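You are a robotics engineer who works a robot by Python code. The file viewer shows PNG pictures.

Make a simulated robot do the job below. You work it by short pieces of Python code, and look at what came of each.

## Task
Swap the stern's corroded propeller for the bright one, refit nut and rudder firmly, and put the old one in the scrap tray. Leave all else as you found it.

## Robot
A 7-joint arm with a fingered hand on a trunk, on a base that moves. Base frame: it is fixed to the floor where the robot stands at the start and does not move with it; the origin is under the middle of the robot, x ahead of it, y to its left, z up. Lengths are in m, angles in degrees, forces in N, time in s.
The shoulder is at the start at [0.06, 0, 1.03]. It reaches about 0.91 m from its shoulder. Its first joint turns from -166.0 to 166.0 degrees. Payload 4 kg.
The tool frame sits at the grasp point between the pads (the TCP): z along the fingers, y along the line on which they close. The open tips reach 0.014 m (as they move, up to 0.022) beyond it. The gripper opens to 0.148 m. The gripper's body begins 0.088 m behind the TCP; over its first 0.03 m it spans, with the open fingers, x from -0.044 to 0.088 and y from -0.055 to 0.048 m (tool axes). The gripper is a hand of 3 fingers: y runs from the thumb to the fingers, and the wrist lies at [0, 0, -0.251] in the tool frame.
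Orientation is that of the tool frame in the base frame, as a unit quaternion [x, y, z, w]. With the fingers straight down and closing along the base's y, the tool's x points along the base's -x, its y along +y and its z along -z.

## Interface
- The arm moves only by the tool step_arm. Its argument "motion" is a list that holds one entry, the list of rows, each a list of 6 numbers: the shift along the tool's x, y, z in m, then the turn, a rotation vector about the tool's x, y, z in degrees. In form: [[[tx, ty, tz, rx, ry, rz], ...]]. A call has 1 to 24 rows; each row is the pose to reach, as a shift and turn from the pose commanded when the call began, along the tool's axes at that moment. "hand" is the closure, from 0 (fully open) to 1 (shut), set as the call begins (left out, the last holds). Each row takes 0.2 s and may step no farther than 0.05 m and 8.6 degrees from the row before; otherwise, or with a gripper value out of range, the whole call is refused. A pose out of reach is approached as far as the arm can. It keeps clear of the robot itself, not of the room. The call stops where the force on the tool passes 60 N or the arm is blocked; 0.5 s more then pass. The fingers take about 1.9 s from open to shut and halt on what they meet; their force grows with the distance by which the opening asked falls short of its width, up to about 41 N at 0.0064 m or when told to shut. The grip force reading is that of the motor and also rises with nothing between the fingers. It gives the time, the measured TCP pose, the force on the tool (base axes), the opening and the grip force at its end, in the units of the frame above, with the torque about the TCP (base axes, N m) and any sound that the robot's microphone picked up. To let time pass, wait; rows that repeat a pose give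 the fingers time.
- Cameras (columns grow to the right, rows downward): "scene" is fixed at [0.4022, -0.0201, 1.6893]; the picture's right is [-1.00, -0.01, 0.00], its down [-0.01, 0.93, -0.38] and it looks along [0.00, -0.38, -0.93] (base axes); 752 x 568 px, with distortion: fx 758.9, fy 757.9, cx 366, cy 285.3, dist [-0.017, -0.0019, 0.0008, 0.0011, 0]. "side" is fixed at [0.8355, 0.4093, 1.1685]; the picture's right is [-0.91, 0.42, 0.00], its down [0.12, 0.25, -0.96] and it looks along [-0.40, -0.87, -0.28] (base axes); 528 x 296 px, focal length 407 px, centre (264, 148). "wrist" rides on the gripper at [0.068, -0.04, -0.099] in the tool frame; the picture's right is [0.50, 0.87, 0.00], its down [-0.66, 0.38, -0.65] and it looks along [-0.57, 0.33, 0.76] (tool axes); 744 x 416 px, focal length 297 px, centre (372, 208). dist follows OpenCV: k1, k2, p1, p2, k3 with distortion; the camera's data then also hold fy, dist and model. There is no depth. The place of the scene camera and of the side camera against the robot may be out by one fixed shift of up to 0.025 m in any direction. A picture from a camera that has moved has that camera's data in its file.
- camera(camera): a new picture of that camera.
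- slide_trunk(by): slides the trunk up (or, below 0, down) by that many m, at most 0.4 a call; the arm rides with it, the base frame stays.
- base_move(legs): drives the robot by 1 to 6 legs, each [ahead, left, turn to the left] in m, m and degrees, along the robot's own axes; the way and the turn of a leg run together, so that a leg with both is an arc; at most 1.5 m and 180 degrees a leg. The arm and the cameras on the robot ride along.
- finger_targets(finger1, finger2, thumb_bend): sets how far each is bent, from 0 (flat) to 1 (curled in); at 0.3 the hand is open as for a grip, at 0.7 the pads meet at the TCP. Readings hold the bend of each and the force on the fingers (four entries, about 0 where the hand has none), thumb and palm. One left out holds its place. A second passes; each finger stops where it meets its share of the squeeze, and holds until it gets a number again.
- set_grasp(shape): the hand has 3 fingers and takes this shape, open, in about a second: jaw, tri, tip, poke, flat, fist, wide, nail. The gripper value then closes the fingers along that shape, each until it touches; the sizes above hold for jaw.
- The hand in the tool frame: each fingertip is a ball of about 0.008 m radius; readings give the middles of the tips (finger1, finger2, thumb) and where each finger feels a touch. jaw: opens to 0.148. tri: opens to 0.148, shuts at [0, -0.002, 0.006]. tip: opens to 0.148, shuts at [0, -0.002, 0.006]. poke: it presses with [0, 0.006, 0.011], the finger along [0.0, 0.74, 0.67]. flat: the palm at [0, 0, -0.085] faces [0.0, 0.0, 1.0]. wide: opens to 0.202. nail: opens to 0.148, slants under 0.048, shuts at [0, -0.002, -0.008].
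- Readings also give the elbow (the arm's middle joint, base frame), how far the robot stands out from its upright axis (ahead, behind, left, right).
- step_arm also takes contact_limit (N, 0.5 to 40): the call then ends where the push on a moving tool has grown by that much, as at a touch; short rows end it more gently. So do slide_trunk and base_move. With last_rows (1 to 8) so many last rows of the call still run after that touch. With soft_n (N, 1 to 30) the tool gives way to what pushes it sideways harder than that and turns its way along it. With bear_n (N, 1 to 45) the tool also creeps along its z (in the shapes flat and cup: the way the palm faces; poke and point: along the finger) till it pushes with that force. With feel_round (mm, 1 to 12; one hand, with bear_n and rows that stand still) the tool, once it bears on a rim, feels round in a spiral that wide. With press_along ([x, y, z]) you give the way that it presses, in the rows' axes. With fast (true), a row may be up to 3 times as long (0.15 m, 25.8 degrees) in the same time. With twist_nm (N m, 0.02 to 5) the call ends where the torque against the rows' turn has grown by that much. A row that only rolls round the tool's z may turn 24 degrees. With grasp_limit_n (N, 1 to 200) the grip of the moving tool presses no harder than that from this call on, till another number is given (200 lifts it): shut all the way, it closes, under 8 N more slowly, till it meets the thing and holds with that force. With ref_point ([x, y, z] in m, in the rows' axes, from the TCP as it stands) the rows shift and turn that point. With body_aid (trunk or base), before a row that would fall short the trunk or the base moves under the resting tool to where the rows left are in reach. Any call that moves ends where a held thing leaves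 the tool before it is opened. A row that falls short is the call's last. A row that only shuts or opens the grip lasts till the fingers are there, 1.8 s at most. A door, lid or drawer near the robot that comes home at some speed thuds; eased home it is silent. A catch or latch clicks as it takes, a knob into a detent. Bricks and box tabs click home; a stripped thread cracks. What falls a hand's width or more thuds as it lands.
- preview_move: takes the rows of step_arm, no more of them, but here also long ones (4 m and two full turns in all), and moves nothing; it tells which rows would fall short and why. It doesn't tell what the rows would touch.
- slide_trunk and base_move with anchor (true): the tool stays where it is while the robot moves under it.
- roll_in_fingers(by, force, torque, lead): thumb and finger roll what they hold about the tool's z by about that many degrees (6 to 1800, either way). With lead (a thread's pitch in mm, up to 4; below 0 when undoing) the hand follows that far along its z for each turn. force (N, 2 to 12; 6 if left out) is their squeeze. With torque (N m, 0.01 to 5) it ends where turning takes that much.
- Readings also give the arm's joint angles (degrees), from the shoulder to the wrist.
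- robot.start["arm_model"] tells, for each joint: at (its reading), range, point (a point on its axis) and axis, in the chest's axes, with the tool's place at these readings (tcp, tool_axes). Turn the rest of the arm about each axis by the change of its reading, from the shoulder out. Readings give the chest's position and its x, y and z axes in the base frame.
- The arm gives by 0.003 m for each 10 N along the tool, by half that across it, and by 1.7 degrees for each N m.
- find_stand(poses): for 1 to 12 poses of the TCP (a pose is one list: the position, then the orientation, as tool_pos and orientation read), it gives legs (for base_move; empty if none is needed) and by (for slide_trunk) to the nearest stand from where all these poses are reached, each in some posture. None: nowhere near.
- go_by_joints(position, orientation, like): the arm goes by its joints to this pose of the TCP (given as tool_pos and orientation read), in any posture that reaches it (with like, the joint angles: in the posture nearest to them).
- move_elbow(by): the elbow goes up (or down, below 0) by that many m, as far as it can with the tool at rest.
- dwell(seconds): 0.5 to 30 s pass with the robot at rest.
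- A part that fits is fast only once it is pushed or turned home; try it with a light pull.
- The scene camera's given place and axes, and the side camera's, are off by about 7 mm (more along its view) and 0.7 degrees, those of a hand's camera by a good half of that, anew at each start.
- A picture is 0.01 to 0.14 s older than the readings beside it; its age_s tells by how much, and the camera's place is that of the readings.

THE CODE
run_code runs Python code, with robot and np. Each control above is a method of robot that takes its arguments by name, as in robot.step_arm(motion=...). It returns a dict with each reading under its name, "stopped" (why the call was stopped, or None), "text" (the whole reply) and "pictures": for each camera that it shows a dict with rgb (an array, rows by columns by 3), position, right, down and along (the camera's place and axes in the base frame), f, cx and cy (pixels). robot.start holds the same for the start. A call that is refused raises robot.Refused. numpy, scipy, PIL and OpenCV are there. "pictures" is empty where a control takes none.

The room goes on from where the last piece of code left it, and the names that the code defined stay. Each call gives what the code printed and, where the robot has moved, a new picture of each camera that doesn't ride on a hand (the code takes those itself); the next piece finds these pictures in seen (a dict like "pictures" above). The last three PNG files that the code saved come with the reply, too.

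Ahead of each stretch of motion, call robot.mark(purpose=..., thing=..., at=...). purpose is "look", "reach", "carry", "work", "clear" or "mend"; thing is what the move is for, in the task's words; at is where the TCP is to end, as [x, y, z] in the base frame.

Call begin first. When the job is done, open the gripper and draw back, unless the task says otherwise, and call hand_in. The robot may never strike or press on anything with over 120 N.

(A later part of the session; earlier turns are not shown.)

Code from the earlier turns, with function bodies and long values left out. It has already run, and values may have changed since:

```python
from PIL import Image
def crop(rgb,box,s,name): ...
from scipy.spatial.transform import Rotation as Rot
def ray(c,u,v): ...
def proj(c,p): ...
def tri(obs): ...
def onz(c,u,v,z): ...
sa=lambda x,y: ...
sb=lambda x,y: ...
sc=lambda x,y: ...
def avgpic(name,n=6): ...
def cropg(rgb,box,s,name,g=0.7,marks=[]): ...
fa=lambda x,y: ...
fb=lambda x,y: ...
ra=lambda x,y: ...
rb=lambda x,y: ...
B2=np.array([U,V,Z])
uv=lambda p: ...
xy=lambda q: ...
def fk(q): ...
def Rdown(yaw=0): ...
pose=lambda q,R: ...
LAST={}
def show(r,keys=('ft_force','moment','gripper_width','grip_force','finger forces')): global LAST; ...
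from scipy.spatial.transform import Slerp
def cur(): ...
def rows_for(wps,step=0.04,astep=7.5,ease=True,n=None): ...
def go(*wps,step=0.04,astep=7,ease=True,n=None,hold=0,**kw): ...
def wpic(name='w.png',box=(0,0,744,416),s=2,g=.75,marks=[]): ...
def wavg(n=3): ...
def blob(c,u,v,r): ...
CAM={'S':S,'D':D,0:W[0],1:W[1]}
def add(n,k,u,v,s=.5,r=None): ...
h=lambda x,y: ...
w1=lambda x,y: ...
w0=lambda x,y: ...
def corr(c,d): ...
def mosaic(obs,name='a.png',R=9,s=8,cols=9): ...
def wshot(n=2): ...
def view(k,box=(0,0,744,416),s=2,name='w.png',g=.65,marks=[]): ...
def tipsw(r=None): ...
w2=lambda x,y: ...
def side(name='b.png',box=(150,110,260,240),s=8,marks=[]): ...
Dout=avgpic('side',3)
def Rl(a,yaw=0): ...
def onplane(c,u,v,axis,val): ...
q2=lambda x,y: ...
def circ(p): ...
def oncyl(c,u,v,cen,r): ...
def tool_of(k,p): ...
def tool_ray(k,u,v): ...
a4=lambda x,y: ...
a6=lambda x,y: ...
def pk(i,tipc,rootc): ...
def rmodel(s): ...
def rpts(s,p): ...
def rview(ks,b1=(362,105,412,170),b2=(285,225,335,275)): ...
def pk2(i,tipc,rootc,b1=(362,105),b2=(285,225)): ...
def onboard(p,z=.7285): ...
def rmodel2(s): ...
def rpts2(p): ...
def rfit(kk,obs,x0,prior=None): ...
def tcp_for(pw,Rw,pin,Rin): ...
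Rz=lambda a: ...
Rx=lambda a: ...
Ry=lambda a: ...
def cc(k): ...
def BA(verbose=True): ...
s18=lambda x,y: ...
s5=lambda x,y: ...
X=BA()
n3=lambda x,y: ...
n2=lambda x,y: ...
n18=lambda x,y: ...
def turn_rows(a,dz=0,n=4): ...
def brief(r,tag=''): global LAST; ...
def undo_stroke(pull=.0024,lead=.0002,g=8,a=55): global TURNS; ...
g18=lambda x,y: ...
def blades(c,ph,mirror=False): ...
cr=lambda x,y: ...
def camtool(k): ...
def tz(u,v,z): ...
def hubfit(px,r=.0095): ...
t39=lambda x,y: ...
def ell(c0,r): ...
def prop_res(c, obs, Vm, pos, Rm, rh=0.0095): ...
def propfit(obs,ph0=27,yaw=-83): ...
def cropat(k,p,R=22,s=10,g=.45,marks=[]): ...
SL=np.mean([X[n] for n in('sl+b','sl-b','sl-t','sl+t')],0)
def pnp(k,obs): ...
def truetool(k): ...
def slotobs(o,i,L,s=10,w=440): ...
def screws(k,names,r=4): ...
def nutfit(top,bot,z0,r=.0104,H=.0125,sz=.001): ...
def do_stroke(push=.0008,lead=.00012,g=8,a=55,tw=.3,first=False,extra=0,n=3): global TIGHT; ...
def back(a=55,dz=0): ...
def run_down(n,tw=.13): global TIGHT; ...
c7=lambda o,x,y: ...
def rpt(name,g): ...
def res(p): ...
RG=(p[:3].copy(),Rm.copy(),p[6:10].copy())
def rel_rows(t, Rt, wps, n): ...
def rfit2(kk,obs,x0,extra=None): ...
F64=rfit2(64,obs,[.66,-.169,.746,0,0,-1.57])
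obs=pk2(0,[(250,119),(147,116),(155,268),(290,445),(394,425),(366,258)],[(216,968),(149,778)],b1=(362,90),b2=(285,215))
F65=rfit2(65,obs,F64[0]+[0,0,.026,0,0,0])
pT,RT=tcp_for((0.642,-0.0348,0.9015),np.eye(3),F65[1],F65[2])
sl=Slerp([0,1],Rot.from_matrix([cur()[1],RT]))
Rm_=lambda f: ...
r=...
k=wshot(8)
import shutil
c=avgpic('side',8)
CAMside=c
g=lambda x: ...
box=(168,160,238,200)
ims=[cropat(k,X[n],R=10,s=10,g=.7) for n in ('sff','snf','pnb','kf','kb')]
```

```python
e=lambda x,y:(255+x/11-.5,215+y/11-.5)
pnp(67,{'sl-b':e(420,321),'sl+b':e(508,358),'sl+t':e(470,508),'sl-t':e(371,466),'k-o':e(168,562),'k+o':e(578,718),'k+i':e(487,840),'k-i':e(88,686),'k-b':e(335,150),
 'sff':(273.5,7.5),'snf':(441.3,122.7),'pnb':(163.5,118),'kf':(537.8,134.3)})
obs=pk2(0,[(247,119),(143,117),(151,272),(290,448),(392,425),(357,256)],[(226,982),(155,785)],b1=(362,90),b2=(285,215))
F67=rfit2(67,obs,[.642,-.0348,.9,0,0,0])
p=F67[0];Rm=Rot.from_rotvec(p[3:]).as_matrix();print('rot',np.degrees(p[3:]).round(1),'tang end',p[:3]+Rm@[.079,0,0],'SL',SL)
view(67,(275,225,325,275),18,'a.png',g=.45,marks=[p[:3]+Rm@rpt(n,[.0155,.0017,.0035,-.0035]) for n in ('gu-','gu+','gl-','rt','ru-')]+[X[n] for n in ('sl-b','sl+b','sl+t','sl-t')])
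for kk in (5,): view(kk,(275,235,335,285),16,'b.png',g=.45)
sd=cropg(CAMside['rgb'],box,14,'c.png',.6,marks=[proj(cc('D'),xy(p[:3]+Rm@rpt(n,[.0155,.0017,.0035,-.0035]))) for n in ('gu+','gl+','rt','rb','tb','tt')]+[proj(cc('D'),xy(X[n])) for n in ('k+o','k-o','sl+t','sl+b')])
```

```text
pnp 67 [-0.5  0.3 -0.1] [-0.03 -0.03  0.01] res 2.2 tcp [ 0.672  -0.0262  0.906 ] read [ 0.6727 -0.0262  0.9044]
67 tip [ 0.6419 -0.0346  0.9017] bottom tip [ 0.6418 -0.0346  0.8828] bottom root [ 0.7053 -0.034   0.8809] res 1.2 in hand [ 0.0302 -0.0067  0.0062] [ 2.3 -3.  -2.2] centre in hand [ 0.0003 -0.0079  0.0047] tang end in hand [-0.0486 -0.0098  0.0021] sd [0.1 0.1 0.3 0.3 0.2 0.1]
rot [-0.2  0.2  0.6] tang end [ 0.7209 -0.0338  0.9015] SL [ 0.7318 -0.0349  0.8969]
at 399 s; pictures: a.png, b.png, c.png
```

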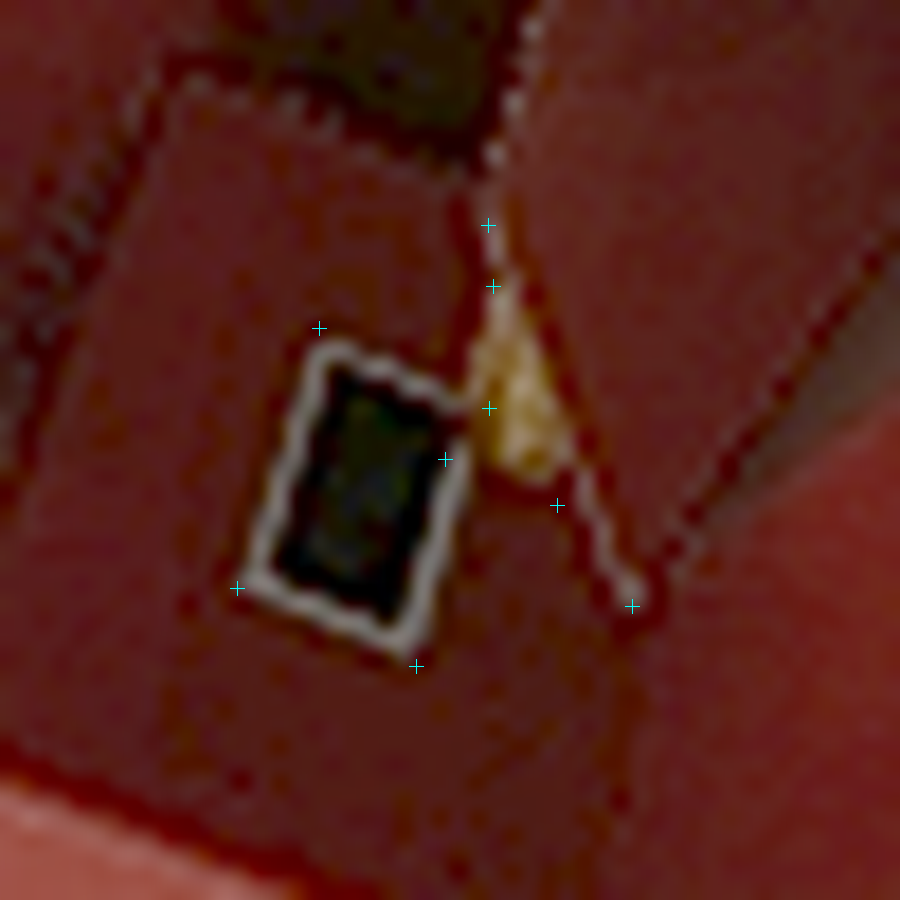

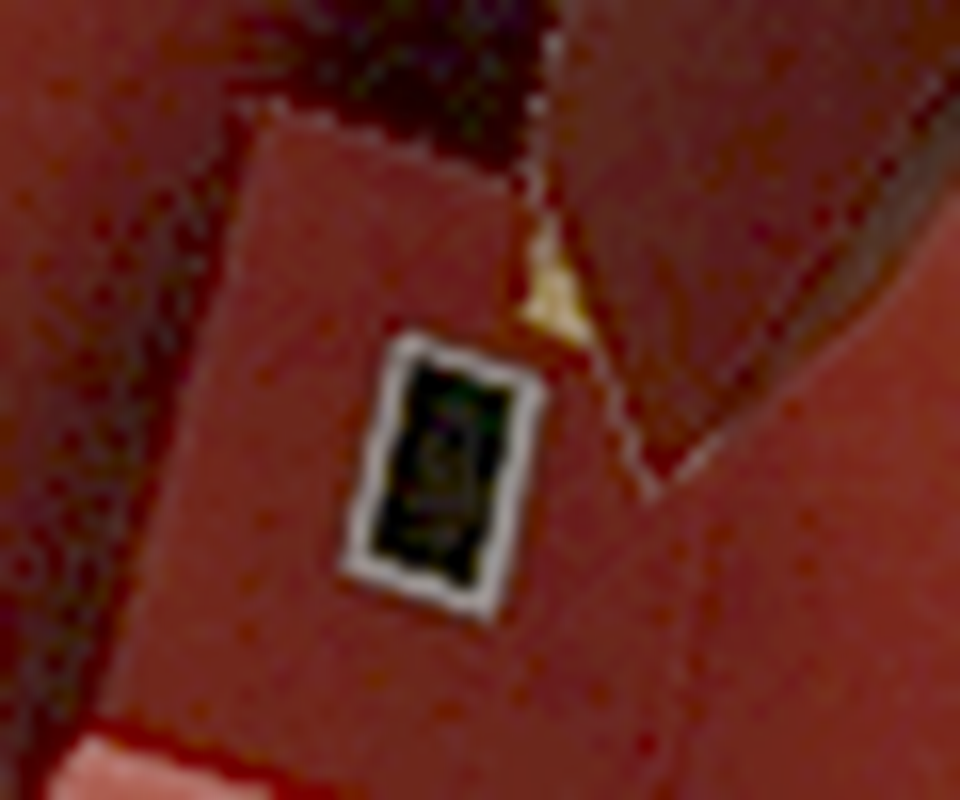

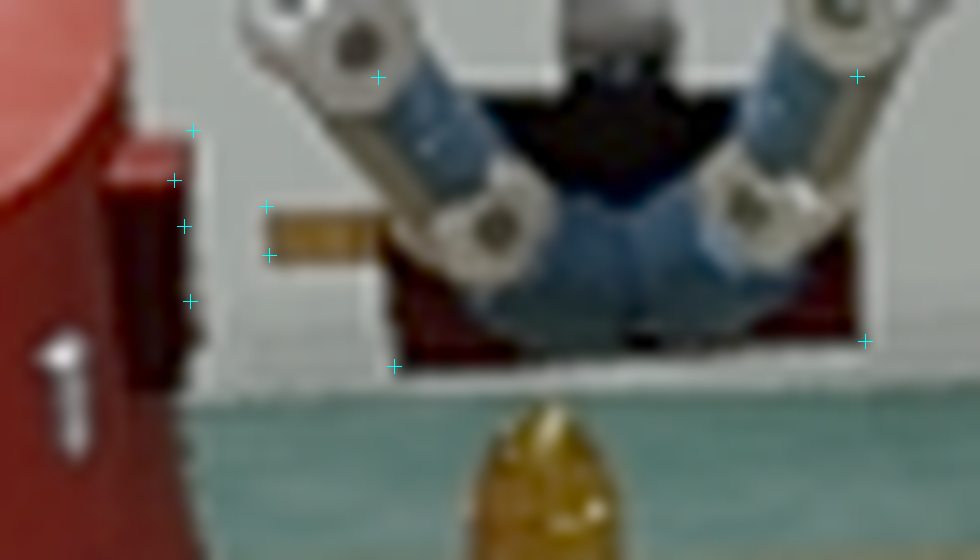

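```python
def rud_move(kk,F,dp,drot,n=4,hold=0):
    # shift the tang end by dp (uvz), turn the rudder about it by drot (deg, uvz axes)
    p=F[0];Rm=Rot.from_rotvec(p[3:]).as_matrix();ge=p[:3]+Rm@[.079,0,0]
    t,Rt=truetool(kk);D=Rot.from_rotvec(drot,degrees=True).as_matrix()
    t2=ge+np.array(dp)+D@(t-ge);R2=B2.T@D@B2@Rt
    rows=rel_rows(t,Rt,[(t2,R2)],n);print('to',t2.round(4))
    return rows+[rows[-1]]*hold
rows=rud_move(67,F67,(.0088,-.0012,-.0039),(0.2,-0.4,-0.6),4)
robot.mark(purpose='carry',thing='rudder',at=list(xy((0.698,-0.027,0.9017))))
r=show(robot.step_arm(motion=[rows],contact_limit=3))
k=wshot(8)
rview([k],b1=(362,90,412,155),b2=(285,215,335,265)); shutil.copy('a.png','c.png')
view(k,(265,205,345,290),11,'a.png',g=.45)
c=avgpic('side',8);CAMside=c
Image.fromarray(np.vstack([cropg(g(x),box,14,None,.6) for x in (c,CAM['D'])])).save('b.png')
```

```text
to [ 0.6809 -0.0269  0.9017]
t 400.2 uvz [ 0.6832 -0.0274  0.9009] rot [-2.8  2.7  2. ] F [ 0.4 -1.2 -0.1] M [ 0.03 -0.02 -0.01] w 0.0164 g 22.3 [0.1, 0.0, 0.0, 0.1, 18.5, 0.1] stop: None
W 68
at 400 s; pictures: scene, side, c.png, a.png, b.png
```

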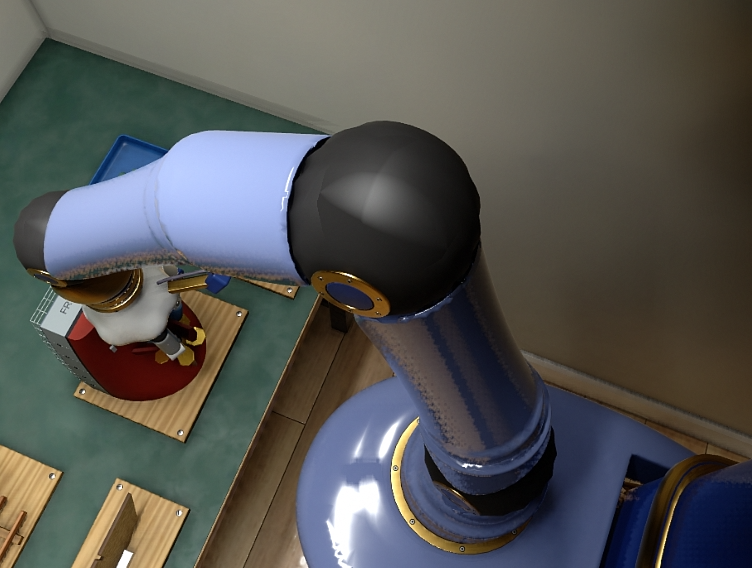

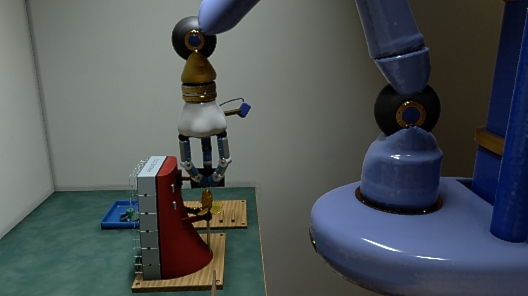

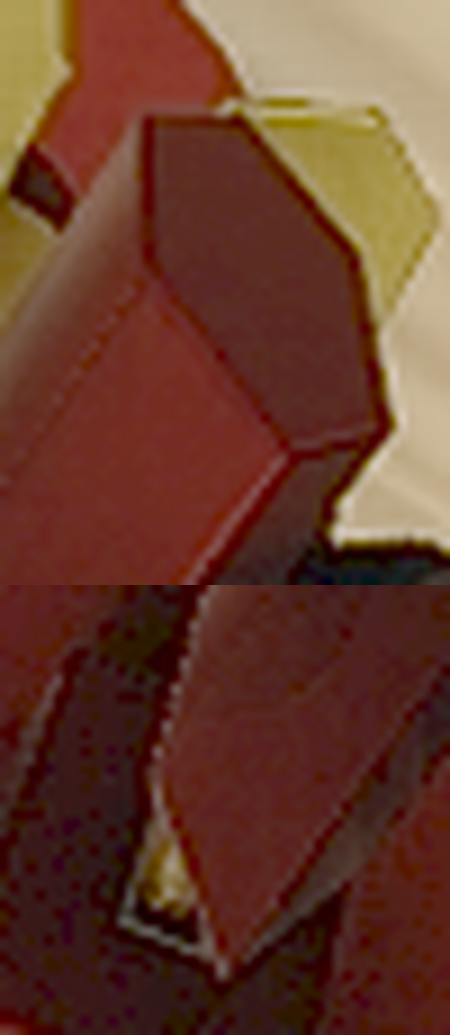

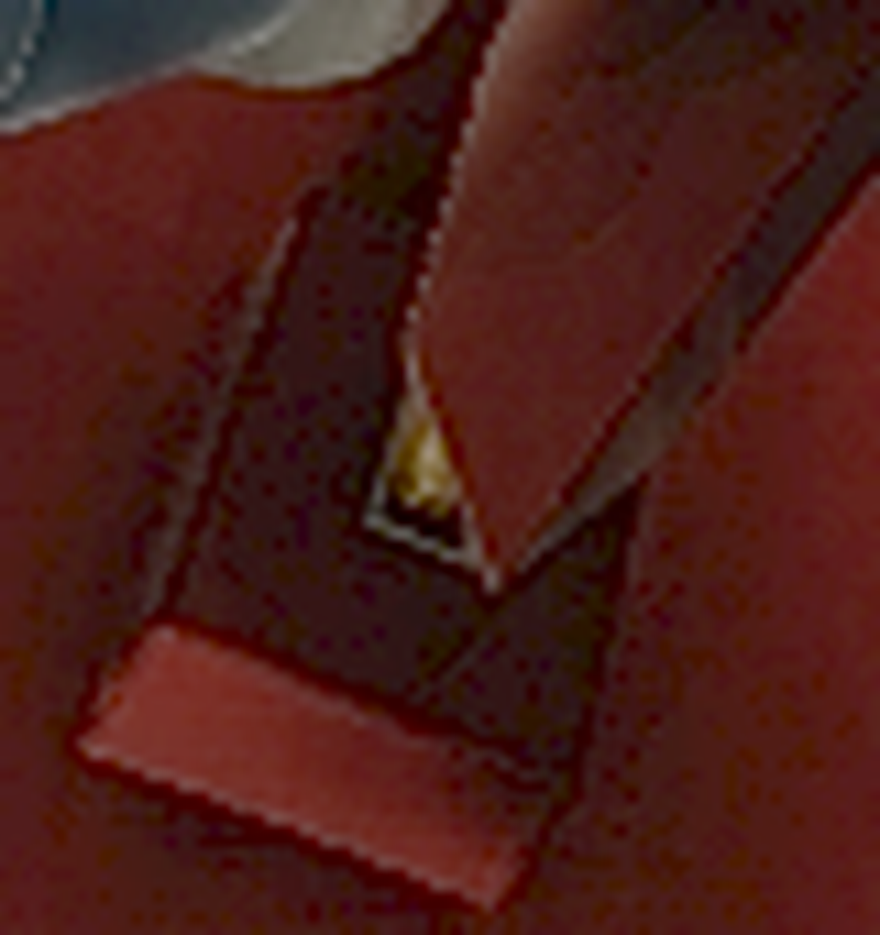

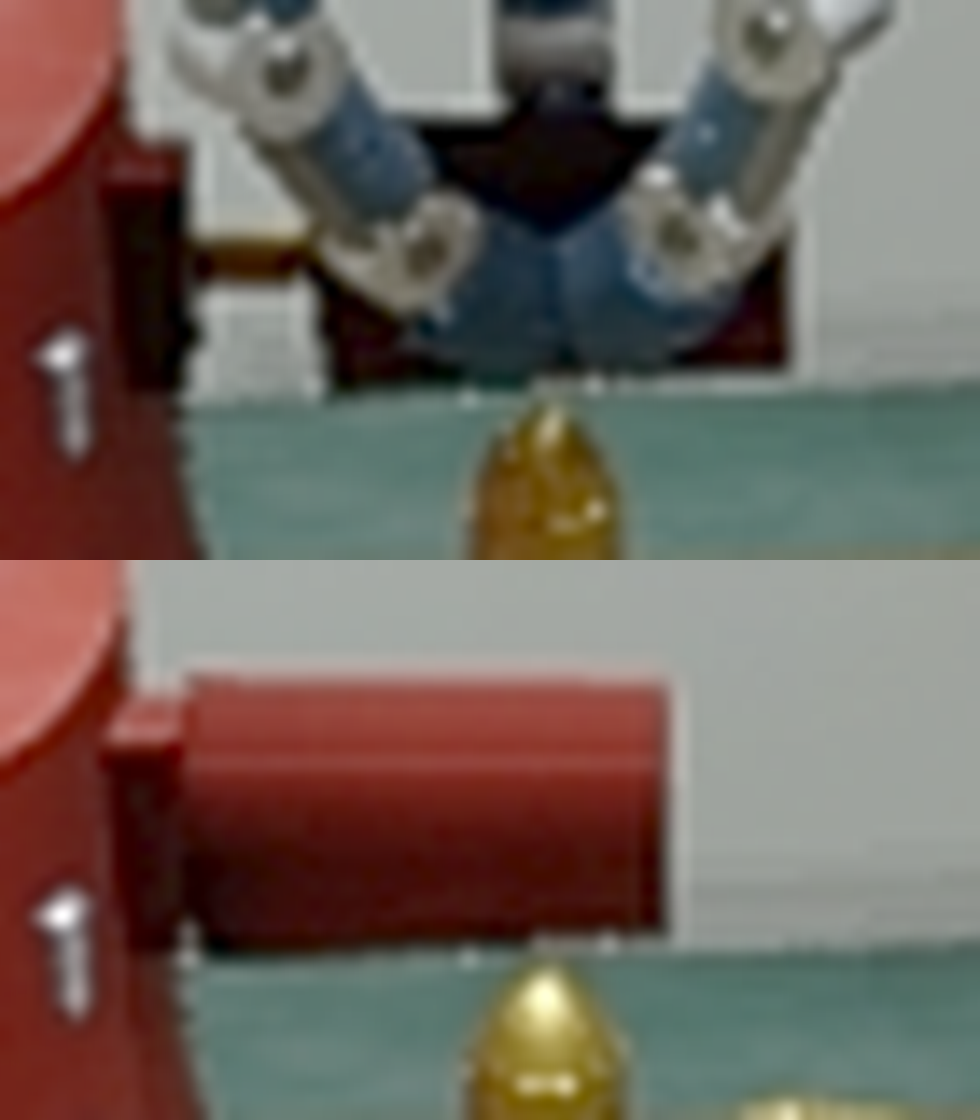

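```python
e=lambda x,y:(265+x/11-.5,205+y/11-.5)
ims=[cropat(68,X[n],R=10,s=10,g=.7) for n in ('sff','snf','pnb','kf')]
Image.fromarray(np.hstack([i[0] for i in ims])).save('b.png');print([i[1] for i in ims])
Image.fromarray(np.hstack([view(kk,(290,232,318,262),16,None,g=.45) for kk in (65,67,68)])).save('a.png')
```

```text
[(269, -14), (442, 105), (158, 102), (542, 116)]
at 400 s; pictures: b.png, a.png
```

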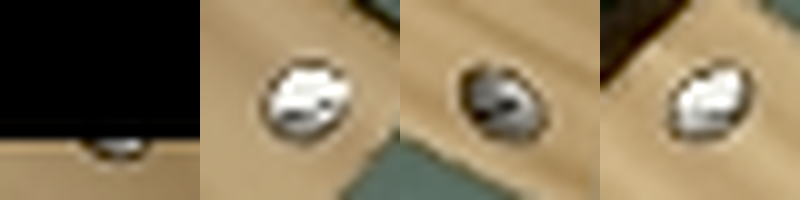

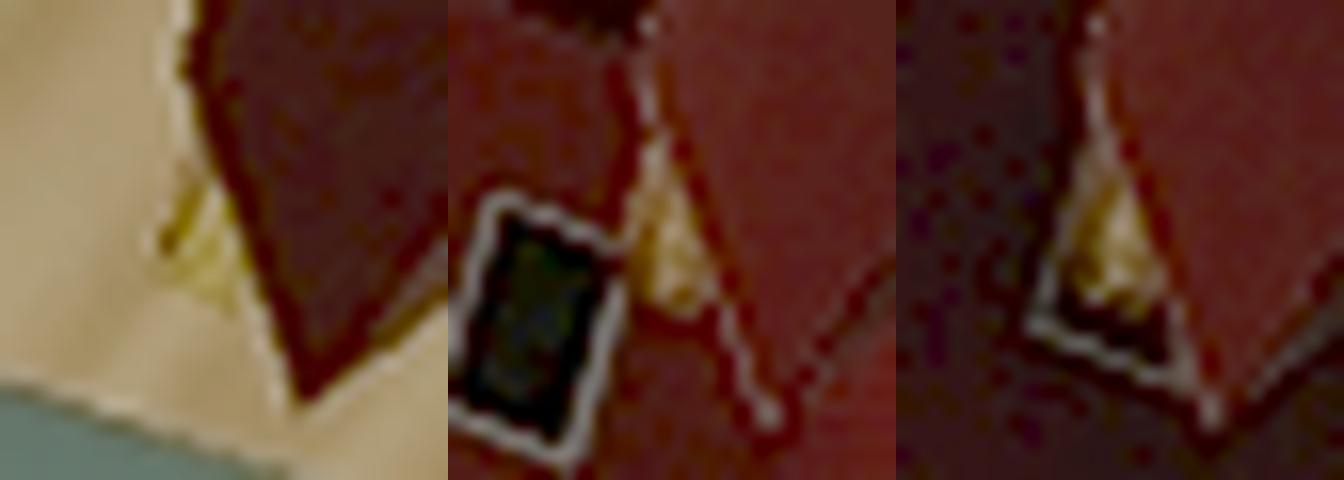

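```python
pnp(68,{'sl-t':e(368,522),'k-o':e(160,622),'k+i':e(490,908),'k-i':e(80,746),'k+o':e(578,785),
 'snf':(442+10.7-.5,105+10.1-.5),'pnb':(158+10.3-.5,102+10.5-.5),'kf':(542+11-.5,116+10.2-.5)})
obs=pk2(0,[(244,119),(143,117),(151,272),(290,448),(392,425),(357,256)],[(226,982),(155,785)],b1=(362,90),b2=(285,215))
F68=rfit2(68,obs,[.65,-.0348,.897,0,0,0])
p=F68[0];Rm=Rot.from_rotvec(p[3:]).as_matrix();print('rot',np.degrees(p[3:]).round(1),'tang end',p[:3]+Rm@[.079,0,0],'SL',SL)
q=lambda x,y:(290+(x-896)/16-.5,232+y/16-.5)
for nm,pt in (('tang top mid',(1107,293)),('slot top mid',(1110,336))):
    print(nm,[onplane(cc(68),*q(*pt),0,u_).round(4) for u_ in (.7295,.7305,.7318)])
```

```text
pnp 68 [-0.1  0.6 -0.4] [-0.03  0.04  0.06] res 2.2 tcp [ 0.6818 -0.0275  0.902 ] read [ 0.6832 -0.0274  0.9009]
68 tip [ 0.6517 -0.0356  0.8974] bottom tip [ 0.6519 -0.0358  0.8784] bottom root [ 0.7154 -0.0359  0.8773] res 1.1 in hand [ 0.0301 -0.0067  0.0063] [ 2.2 -3.1 -2.2] centre in hand [ 0.0002 -0.0079  0.0047] tang end in hand [-0.0487 -0.0098  0.0021] sd [0.1 0.1 0.3 0.3 0.2 0.1]
rot [-0.5 -0.5 -0.1] tang end [ 0.7307 -0.0357  0.8981] SL [ 0.7318 -0.0349  0.8969]
tang top mid [array([ 0.7295, -0.036 ,  0.9017]), array([ 0.7305, -0.0357,  0.9007]), array([ 0.7318, -0.0354,  0.8994])]
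slot top mid [array([ 0.7295, -0.0355,  0.9033]), array([ 0.7305, -0.0353,  0.9023]), array([ 0.7318, -0.035 ,  0.9011])]
at 400 s; pictures: none, as the robot has not moved
```

```python
t68,Rt68=truetool(68)
def tvec(d,Rt=None): return [float(a) for a in (Rt68 if Rt is None else Rt).T@xy(np.array(d,float))]
robot.mark(purpose='work',thing='rudder',at=list(xy((0.698,-0.0267,0.9015))))
rows=[tvec((du,.0008,-.0005))+[0,0,0] for du in (0.0,.0005,.002,.004,.0065,.009,.012,.0145,.0163)]
r=show(robot.step_arm(motion=[rows],contact_limit=5))
print(r['text'].split('\n')[-2:])
k=wshot(4)
view(k,name='a.png')
c=avgpic('side',6);CAMside=c
Image.fromarray(np.vstack([cropg(g(x),box,14,None,.6) for x in (c,CAM['D'])])).save('b.png')
```

```text
t 402.3 uvz [ 0.6984 -0.0263  0.9004] rot [-2.9  2.8  2.1] F [-0.9 -0.4  0.3] M [ 0.01 -0.01  0.01] w 0.0164 g 22.2 [0.1, 0.0, 0.1, 0.0, 18.9, 0.0] stop: None
['chest position: [0.2409, -0.1053, 1.03]', 'chest axes: [[0.9282, -0.372, -0.0001], [0.372, 0.9282, 0.0], [0.0001, 0.0, 1.0]]']
W 69
at 402 s; pictures: scene, side, a.png, b.png
```

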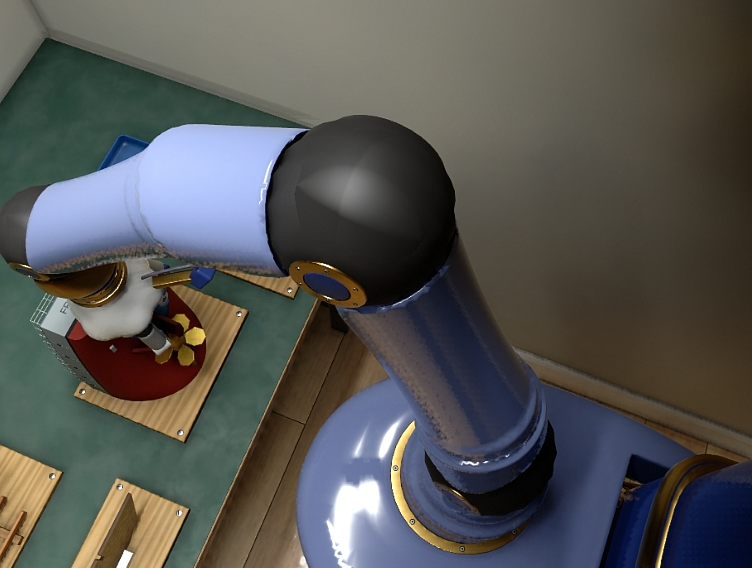

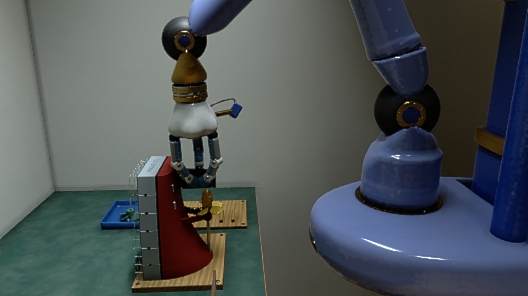

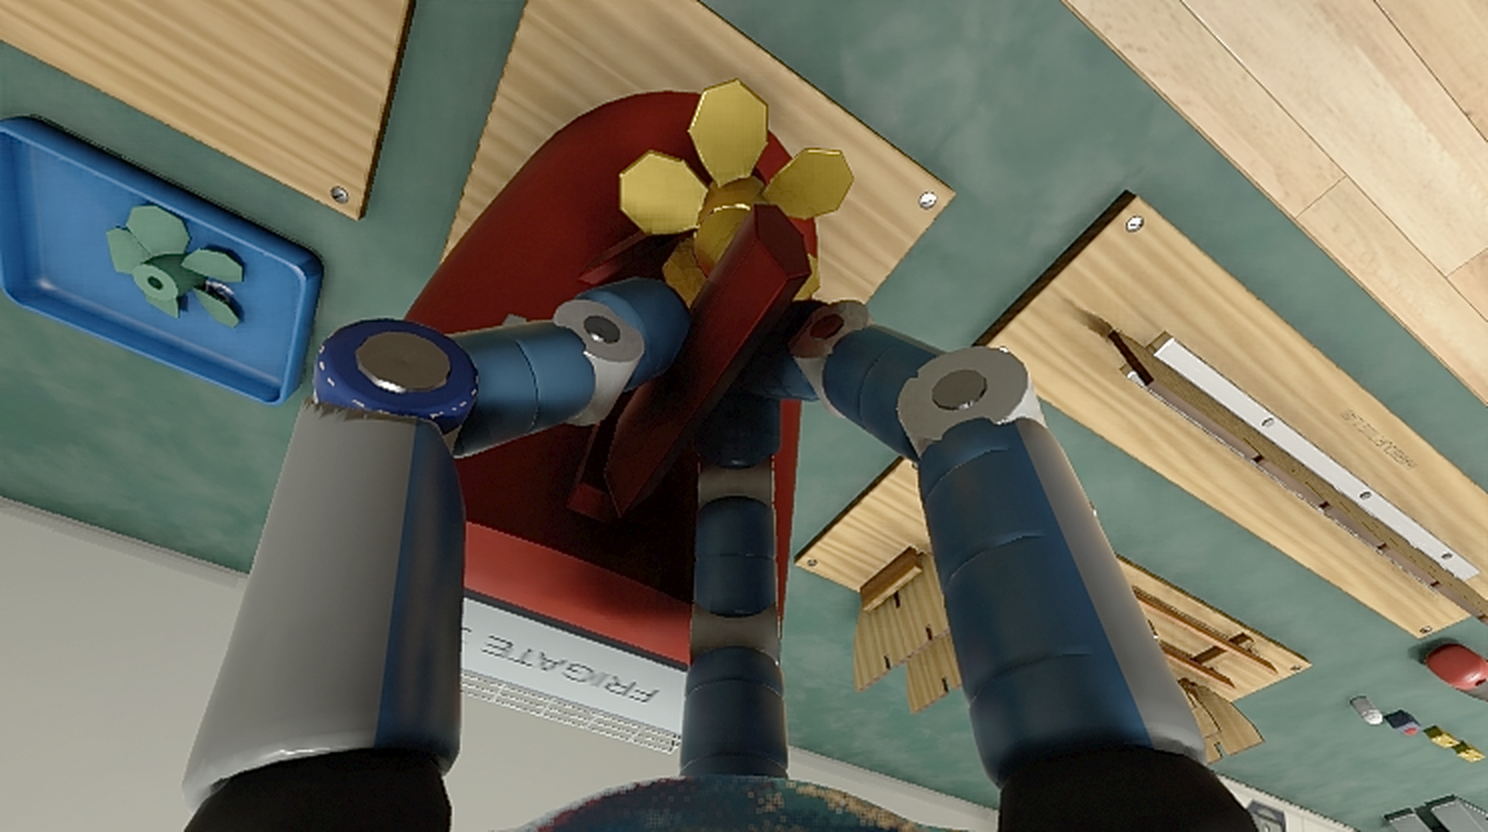

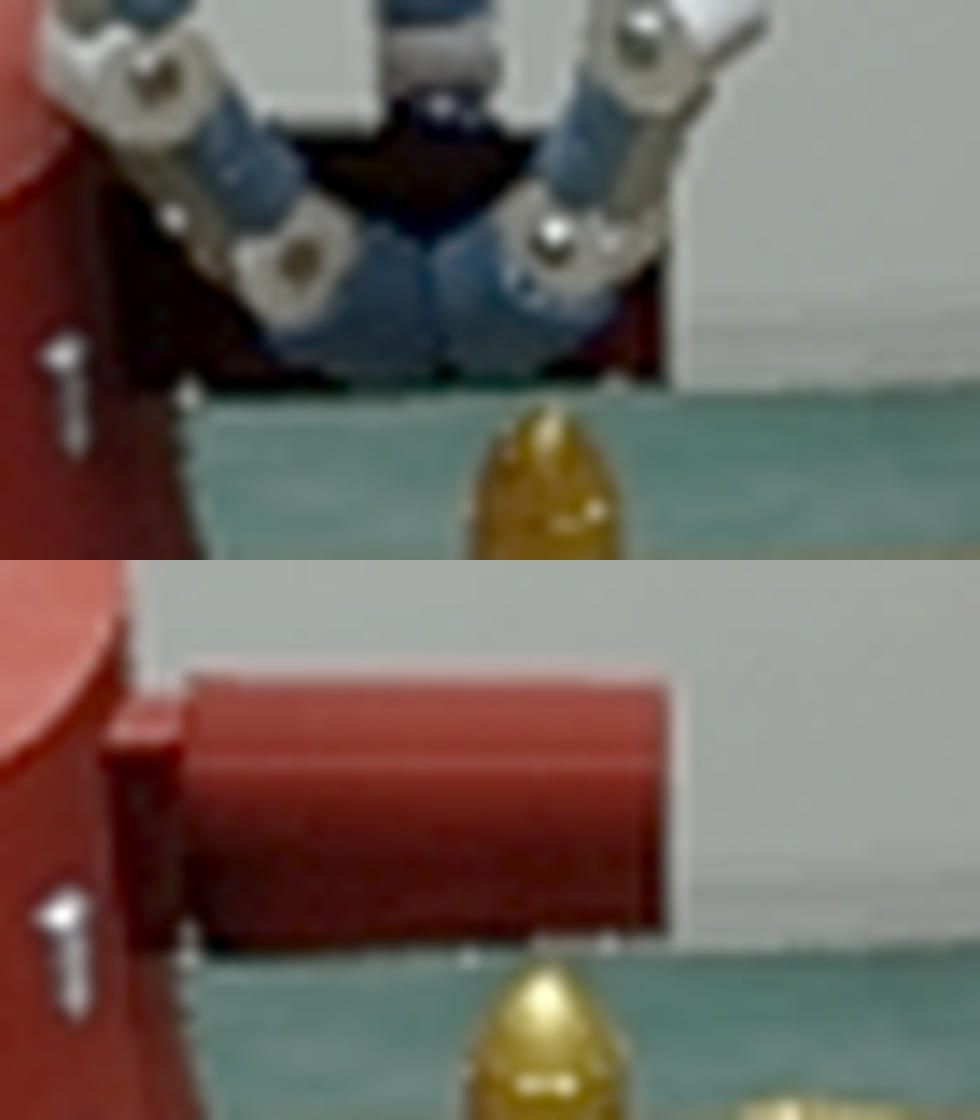

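```python
rows=[tvec((du,0,0))+[0,0,0] for du in np.arange(1,9)*.001]
r=show(robot.step_arm(motion=[rows],contact_limit=15))
print(r['text'])
k=wshot(4)
view(k,name='a.png')
c=avgpic('side',6);CAMside=c
Image.fromarray(np.vstack([cropg(g(x),box,14,None,.6) for x in (c,CAM['D'])])).save('b.png')
```

```text
t 404.7 uvz [ 0.699  -0.0264  0.9009] rot [-2.8  3.3  1.5] F [-6.1  1.   0.8] M [-0.01  0.02 -0.11] w 0.0159 g 22.5 [0.1, 0.1, 0.1, 0.1, 18.8, 0.0] stop: stopped in row 8: the force on the tool changed by as much as was asked; the commanded pose now lies on the row's line, as far along as the tool got
   heard: snap
time_s: 404.7
tool_pos: [0.6421, -0.2774, 0.9009]
orientation: [0.171, 0.985, -0.019, -0.033]
ft_force: [-5.3, 3.1, 0.8]
moment: [0.0, 0.02, -0.11]
gripper_width: 0.0159
grip_force: 22.5
shape: tip
bend: [0.71, 0.72, 0.62]
finger forces: [0.1, 0.1, 0.1, 0.1, 18.8, 0.0]
fingertips: [[0.0064, 0.0029, 0.004], [-0.0036, 0.0033, 0.0041], [-0.0004, -0.0194, 0.0042]]
touch: [-, -, [-0.0005, -0.0142, 0.0041]]
joint angles: [12.3, 16.5, 14.5, 116.4, -8.8, 51.3, -84.8]
elbow: [0.4083, -0.19, 1.3436]
joints allow a turn about the tool's z of: [320.0, -140.0]
trunk travel left (down, up): [-0.464, 0.126]
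robot x, y, heading: [0.2389, -0.1037, -21.7]
stands out: [0.499, 0.325, 0.318, 0.306]
chest position: [0.2406, -0.1051, 1.03]
chest axes: [[0.9282, -0.372, 0.0005], [0.372, 0.9282, -0.0002], [-0.0004, 0.0003, 1.0]]
heard: snap
stopped in row 8: the force on the tool changed by as much as was asked; the commanded pose now lies on the row's line, as far along as the tool got
W 70
at 405 s; pictures: scene, side, a.png, b.png
```

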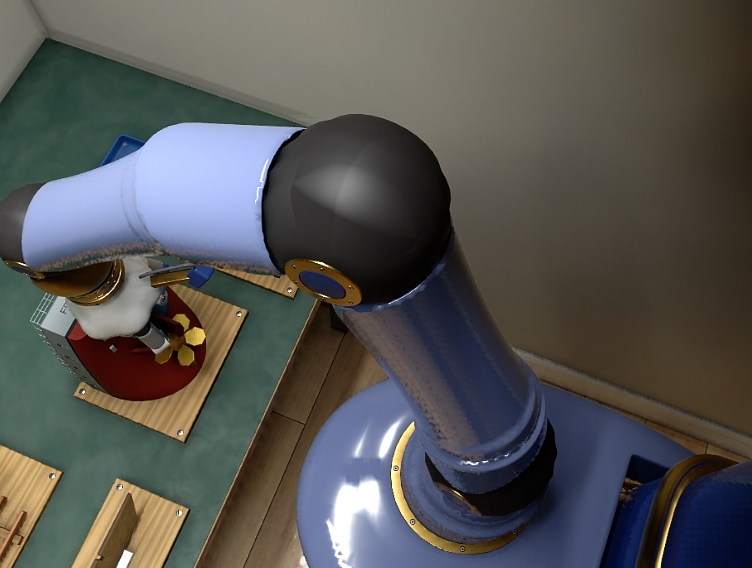

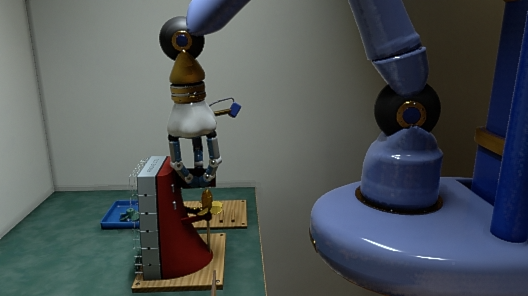

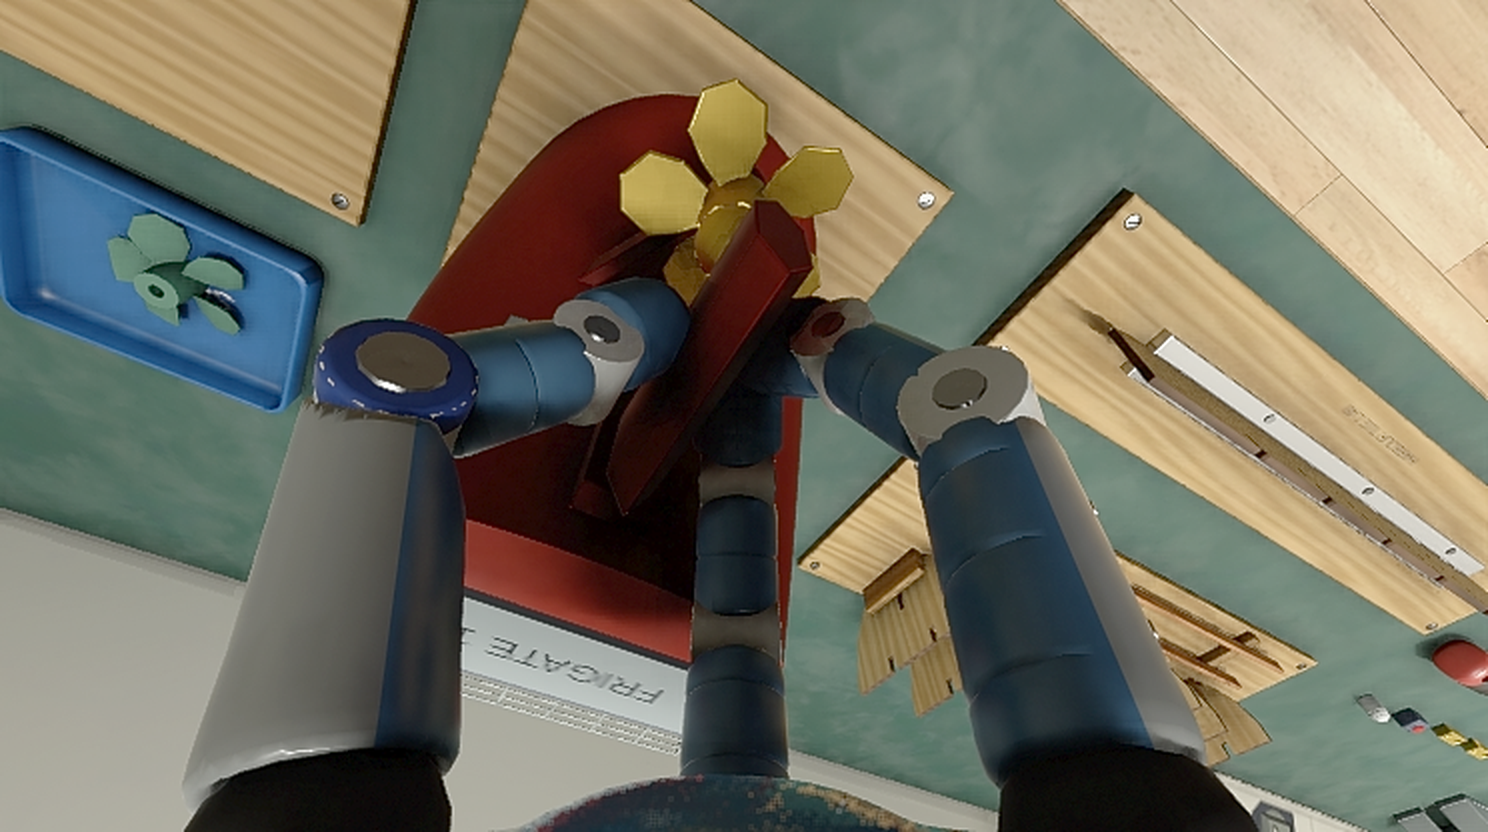

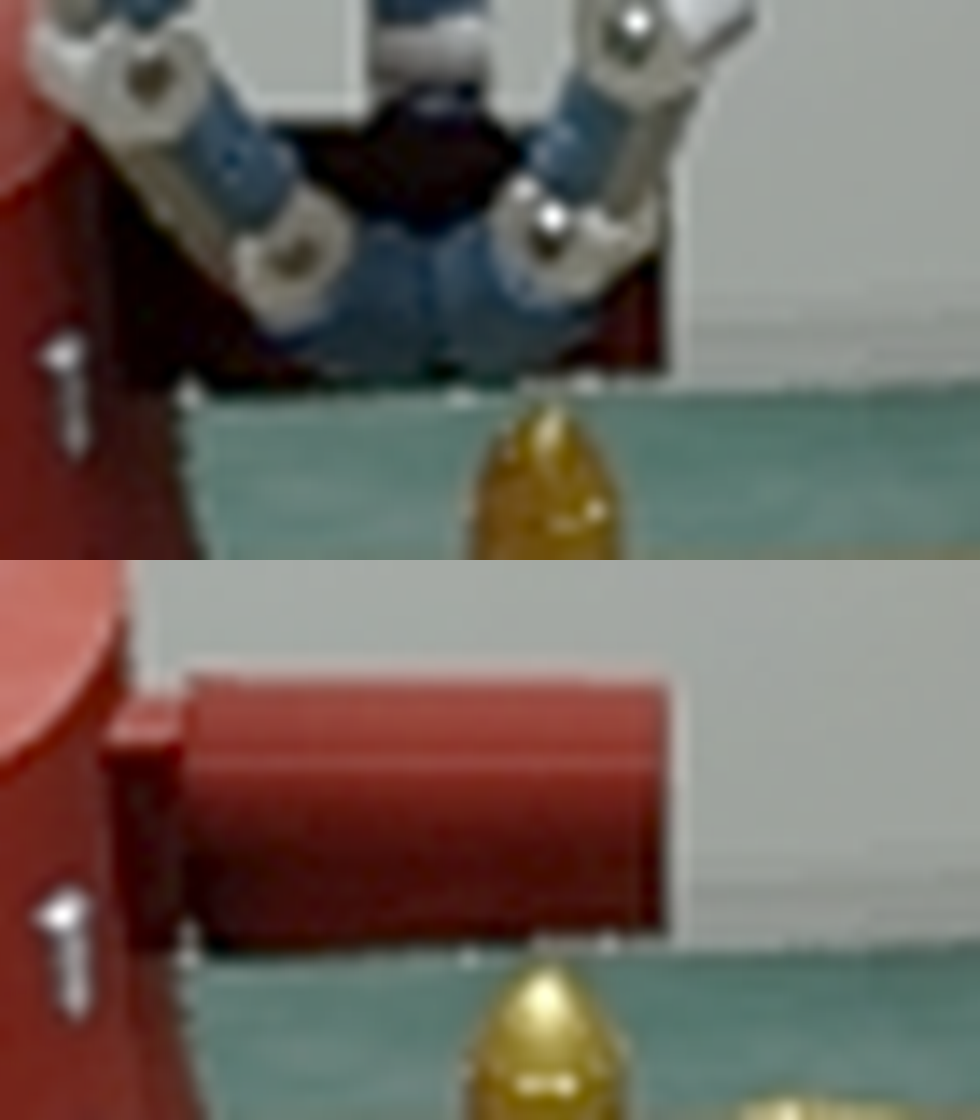

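```python
rows=[tvec((-du,0,0))+[0,0,0] for du in (.0015,.003,.0042,.0042,.0042,.0042)]
r=show(robot.step_arm(motion=[rows]))
print(uv(r['mean force']).round(1))
c=avgpic('side',6)
Image.fromarray(np.vstack([cropg(g(x),box,14,None,.6) for x in (c,CAM['D'])])).save('b.png')
```

```text
t 405.9 uvz [ 0.6984 -0.0261  0.901 ] rot [-2.5  2.8  2.1] F [ 2.4  1.2 -1.5] M [ 0.05 -0.04  0.03] w 0.0158 g 21.9 [0.1, 0.0, 0.0, 0.0, 18.5, 0.0] stop: None
[ 2.2  0.6 -1.9]
at 406 s; pictures: scene, side, b.png
```

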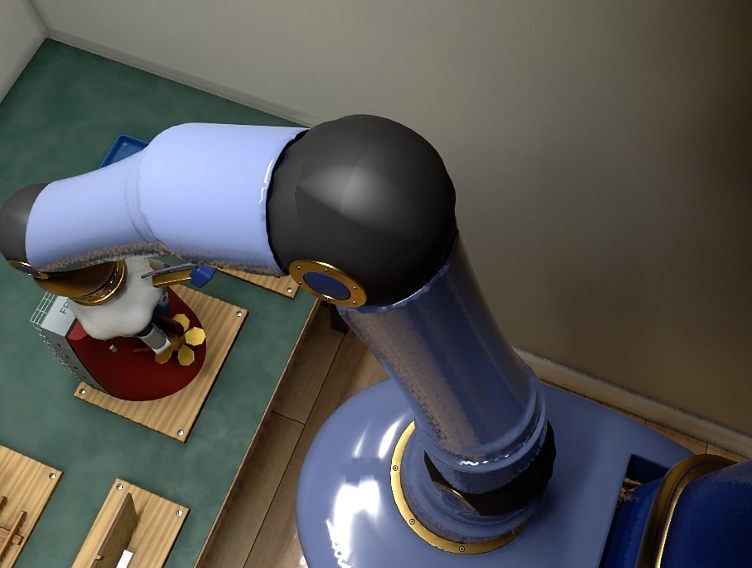

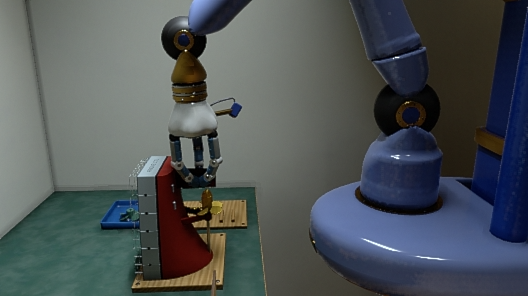

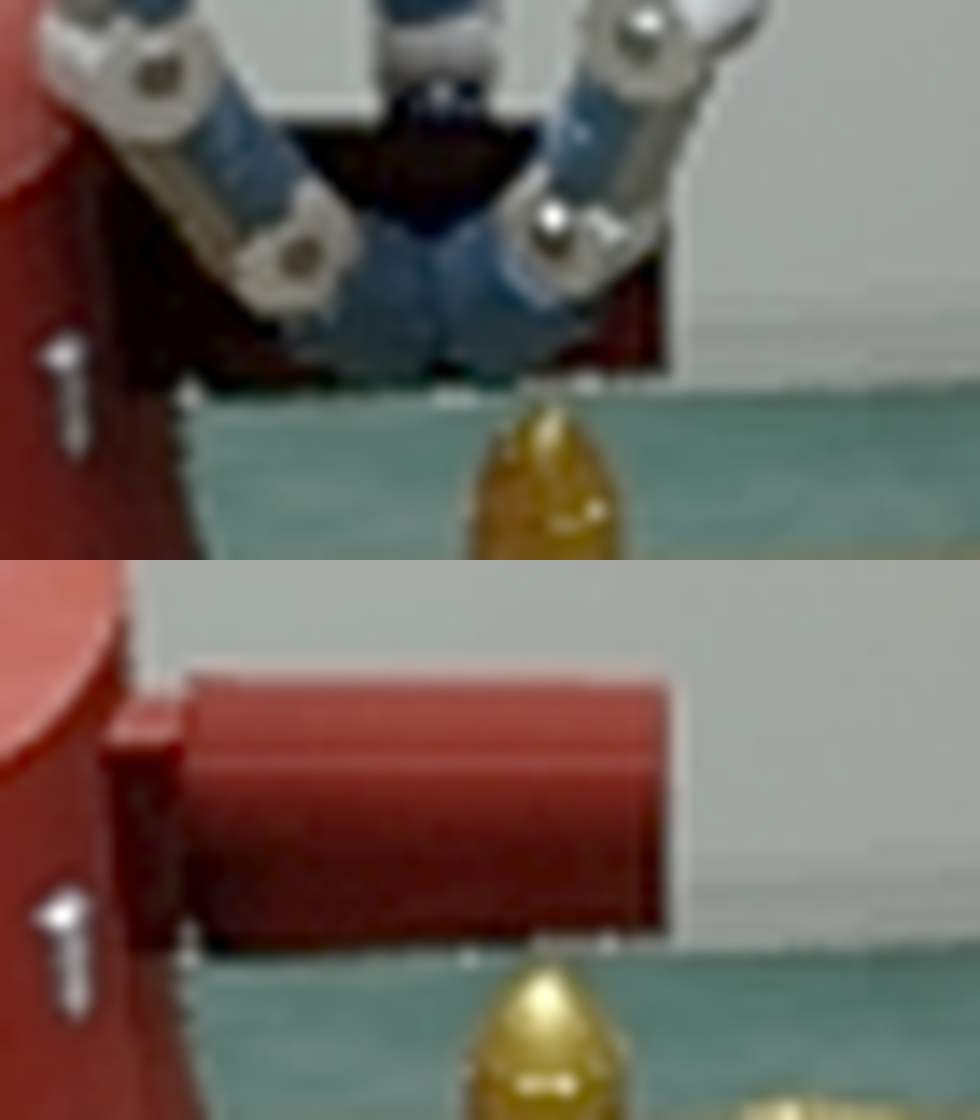

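```python
robot.mark(purpose='clear',thing='rudder',at=list(xy((0.60,-0.09,1.0))))
r=show(robot.finger_targets(finger1=0.685,finger2=0.685,thumb_bend=0.57))
print(r['fingertips'],r['touch'])
if max(r['finger forces'])<1.5 and r['fingertips'][2][1]<-.026:
    rows=[tvec(d)+[0,0,0] for d in ((-.001,.003,.001),(-.004,.004,.007),(-.009,.004,.018),(-.016,.004,.034),(-.026,.002,.052))]
    r=show(robot.step_arm(motion=[rows]))
    if not r['stopped']:
        r=go(((0.635,-0.05,0.985),Rdown(-8)),((0.585,-0.11,1.01),Rdown(-25)),hand=0.0,step=.02)
    k=wshot(4);view(k,name='a.png')
    c=avgpic('side',8)
    b2=(150,140,250,230)
    Image.fromarray(np.hstack([cropg(g(x),b2,7,None,.6) for x in (c,CAM['D'])])).save('b.png')
```

```text
t 407.2 uvz [ 0.6962 -0.0272  0.9018] rot [-2.6  2.9  2. ] F [-0.1  0.5  1.2] M [ 0.   -0.03  0.01] w 0.0245 g 0.1 [0.3, 0.3, 0.0, 0.0, 0.0, 0.1] stop: None
Traceback (most recent call last):
  File "code117", line 4, in <module>
    print(r['fingertips'],r['touch'])
                          ~^^^^^^^^^
KeyError: 'touch'
at 407 s; pictures: scene, side
```

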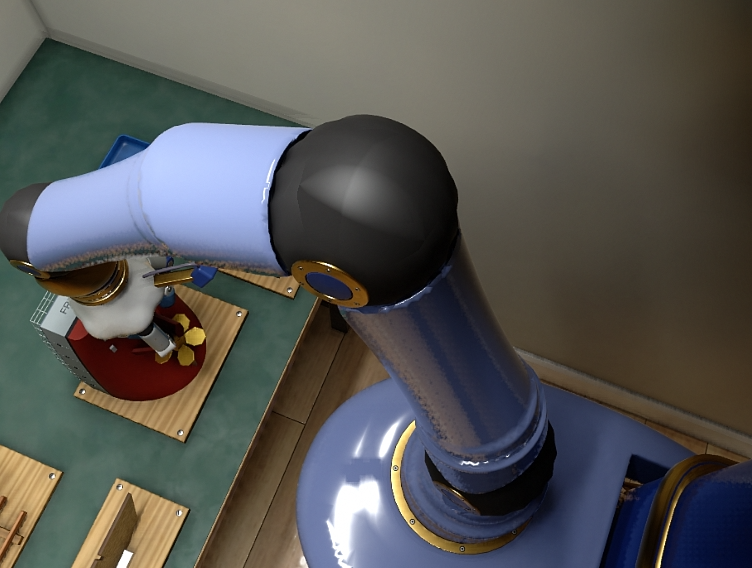

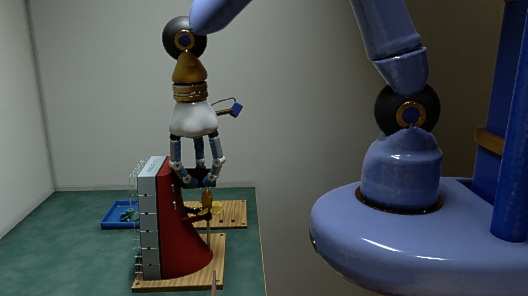

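```python
print(LAST['fingertips'])
if LAST['fingertips'][2][1]<-.026:
    rows=[tvec(d)+[0,0,0] for d in ((-.001,.003,.001),(-.004,.004,.007),(-.009,.004,.018),(-.016,.004,.034),(-.026,.002,.052))]
    r=show(robot.step_arm(motion=[rows]))
    if not r['stopped']:
        r=go(((0.635,-0.05,0.985),Rdown(-8)),((0.585,-0.11,1.01),Rdown(-25)),hand=0.0,step=.016)
    k=wshot(4);view(k,name='a.png')
    c=avgpic('side',8)
    b2=(150,140,250,230)
    Image.fromarray(np.hstack([cropg(g(x),b2,7,None,.6) for x in (c,CAM['D'])])).save('b.png')
```

```text
[[0.0125, 0.0071, 0.006], [-0.0091, 0.006, 0.0063], [0.0, -0.0306, 0.0048]]
t 408.7 uvz [ 0.6695 -0.0249  0.9534] rot [-2.6  2.8  2. ] F [-0.2  0.2  1.5] M [0.   0.04 0.04] w 0.0258 g 0.2 [0.1, 0.0, 0.0, 0.0, 0.0, 0.1] stop: None
t 411.3 uvz [ 0.5855 -0.1096  1.0096] rot [  0.4  -0.2 -25.2] F [-0.5 -0.5 -0.2] M [-0.03 -0.04  0.01] w 0.146 g 0.1 [0.0, 0.0, 0.1, 0.0, 0.1, 0.0] stop: None
W 71
at 411 s; pictures: scene, side, a.png, b.png
```

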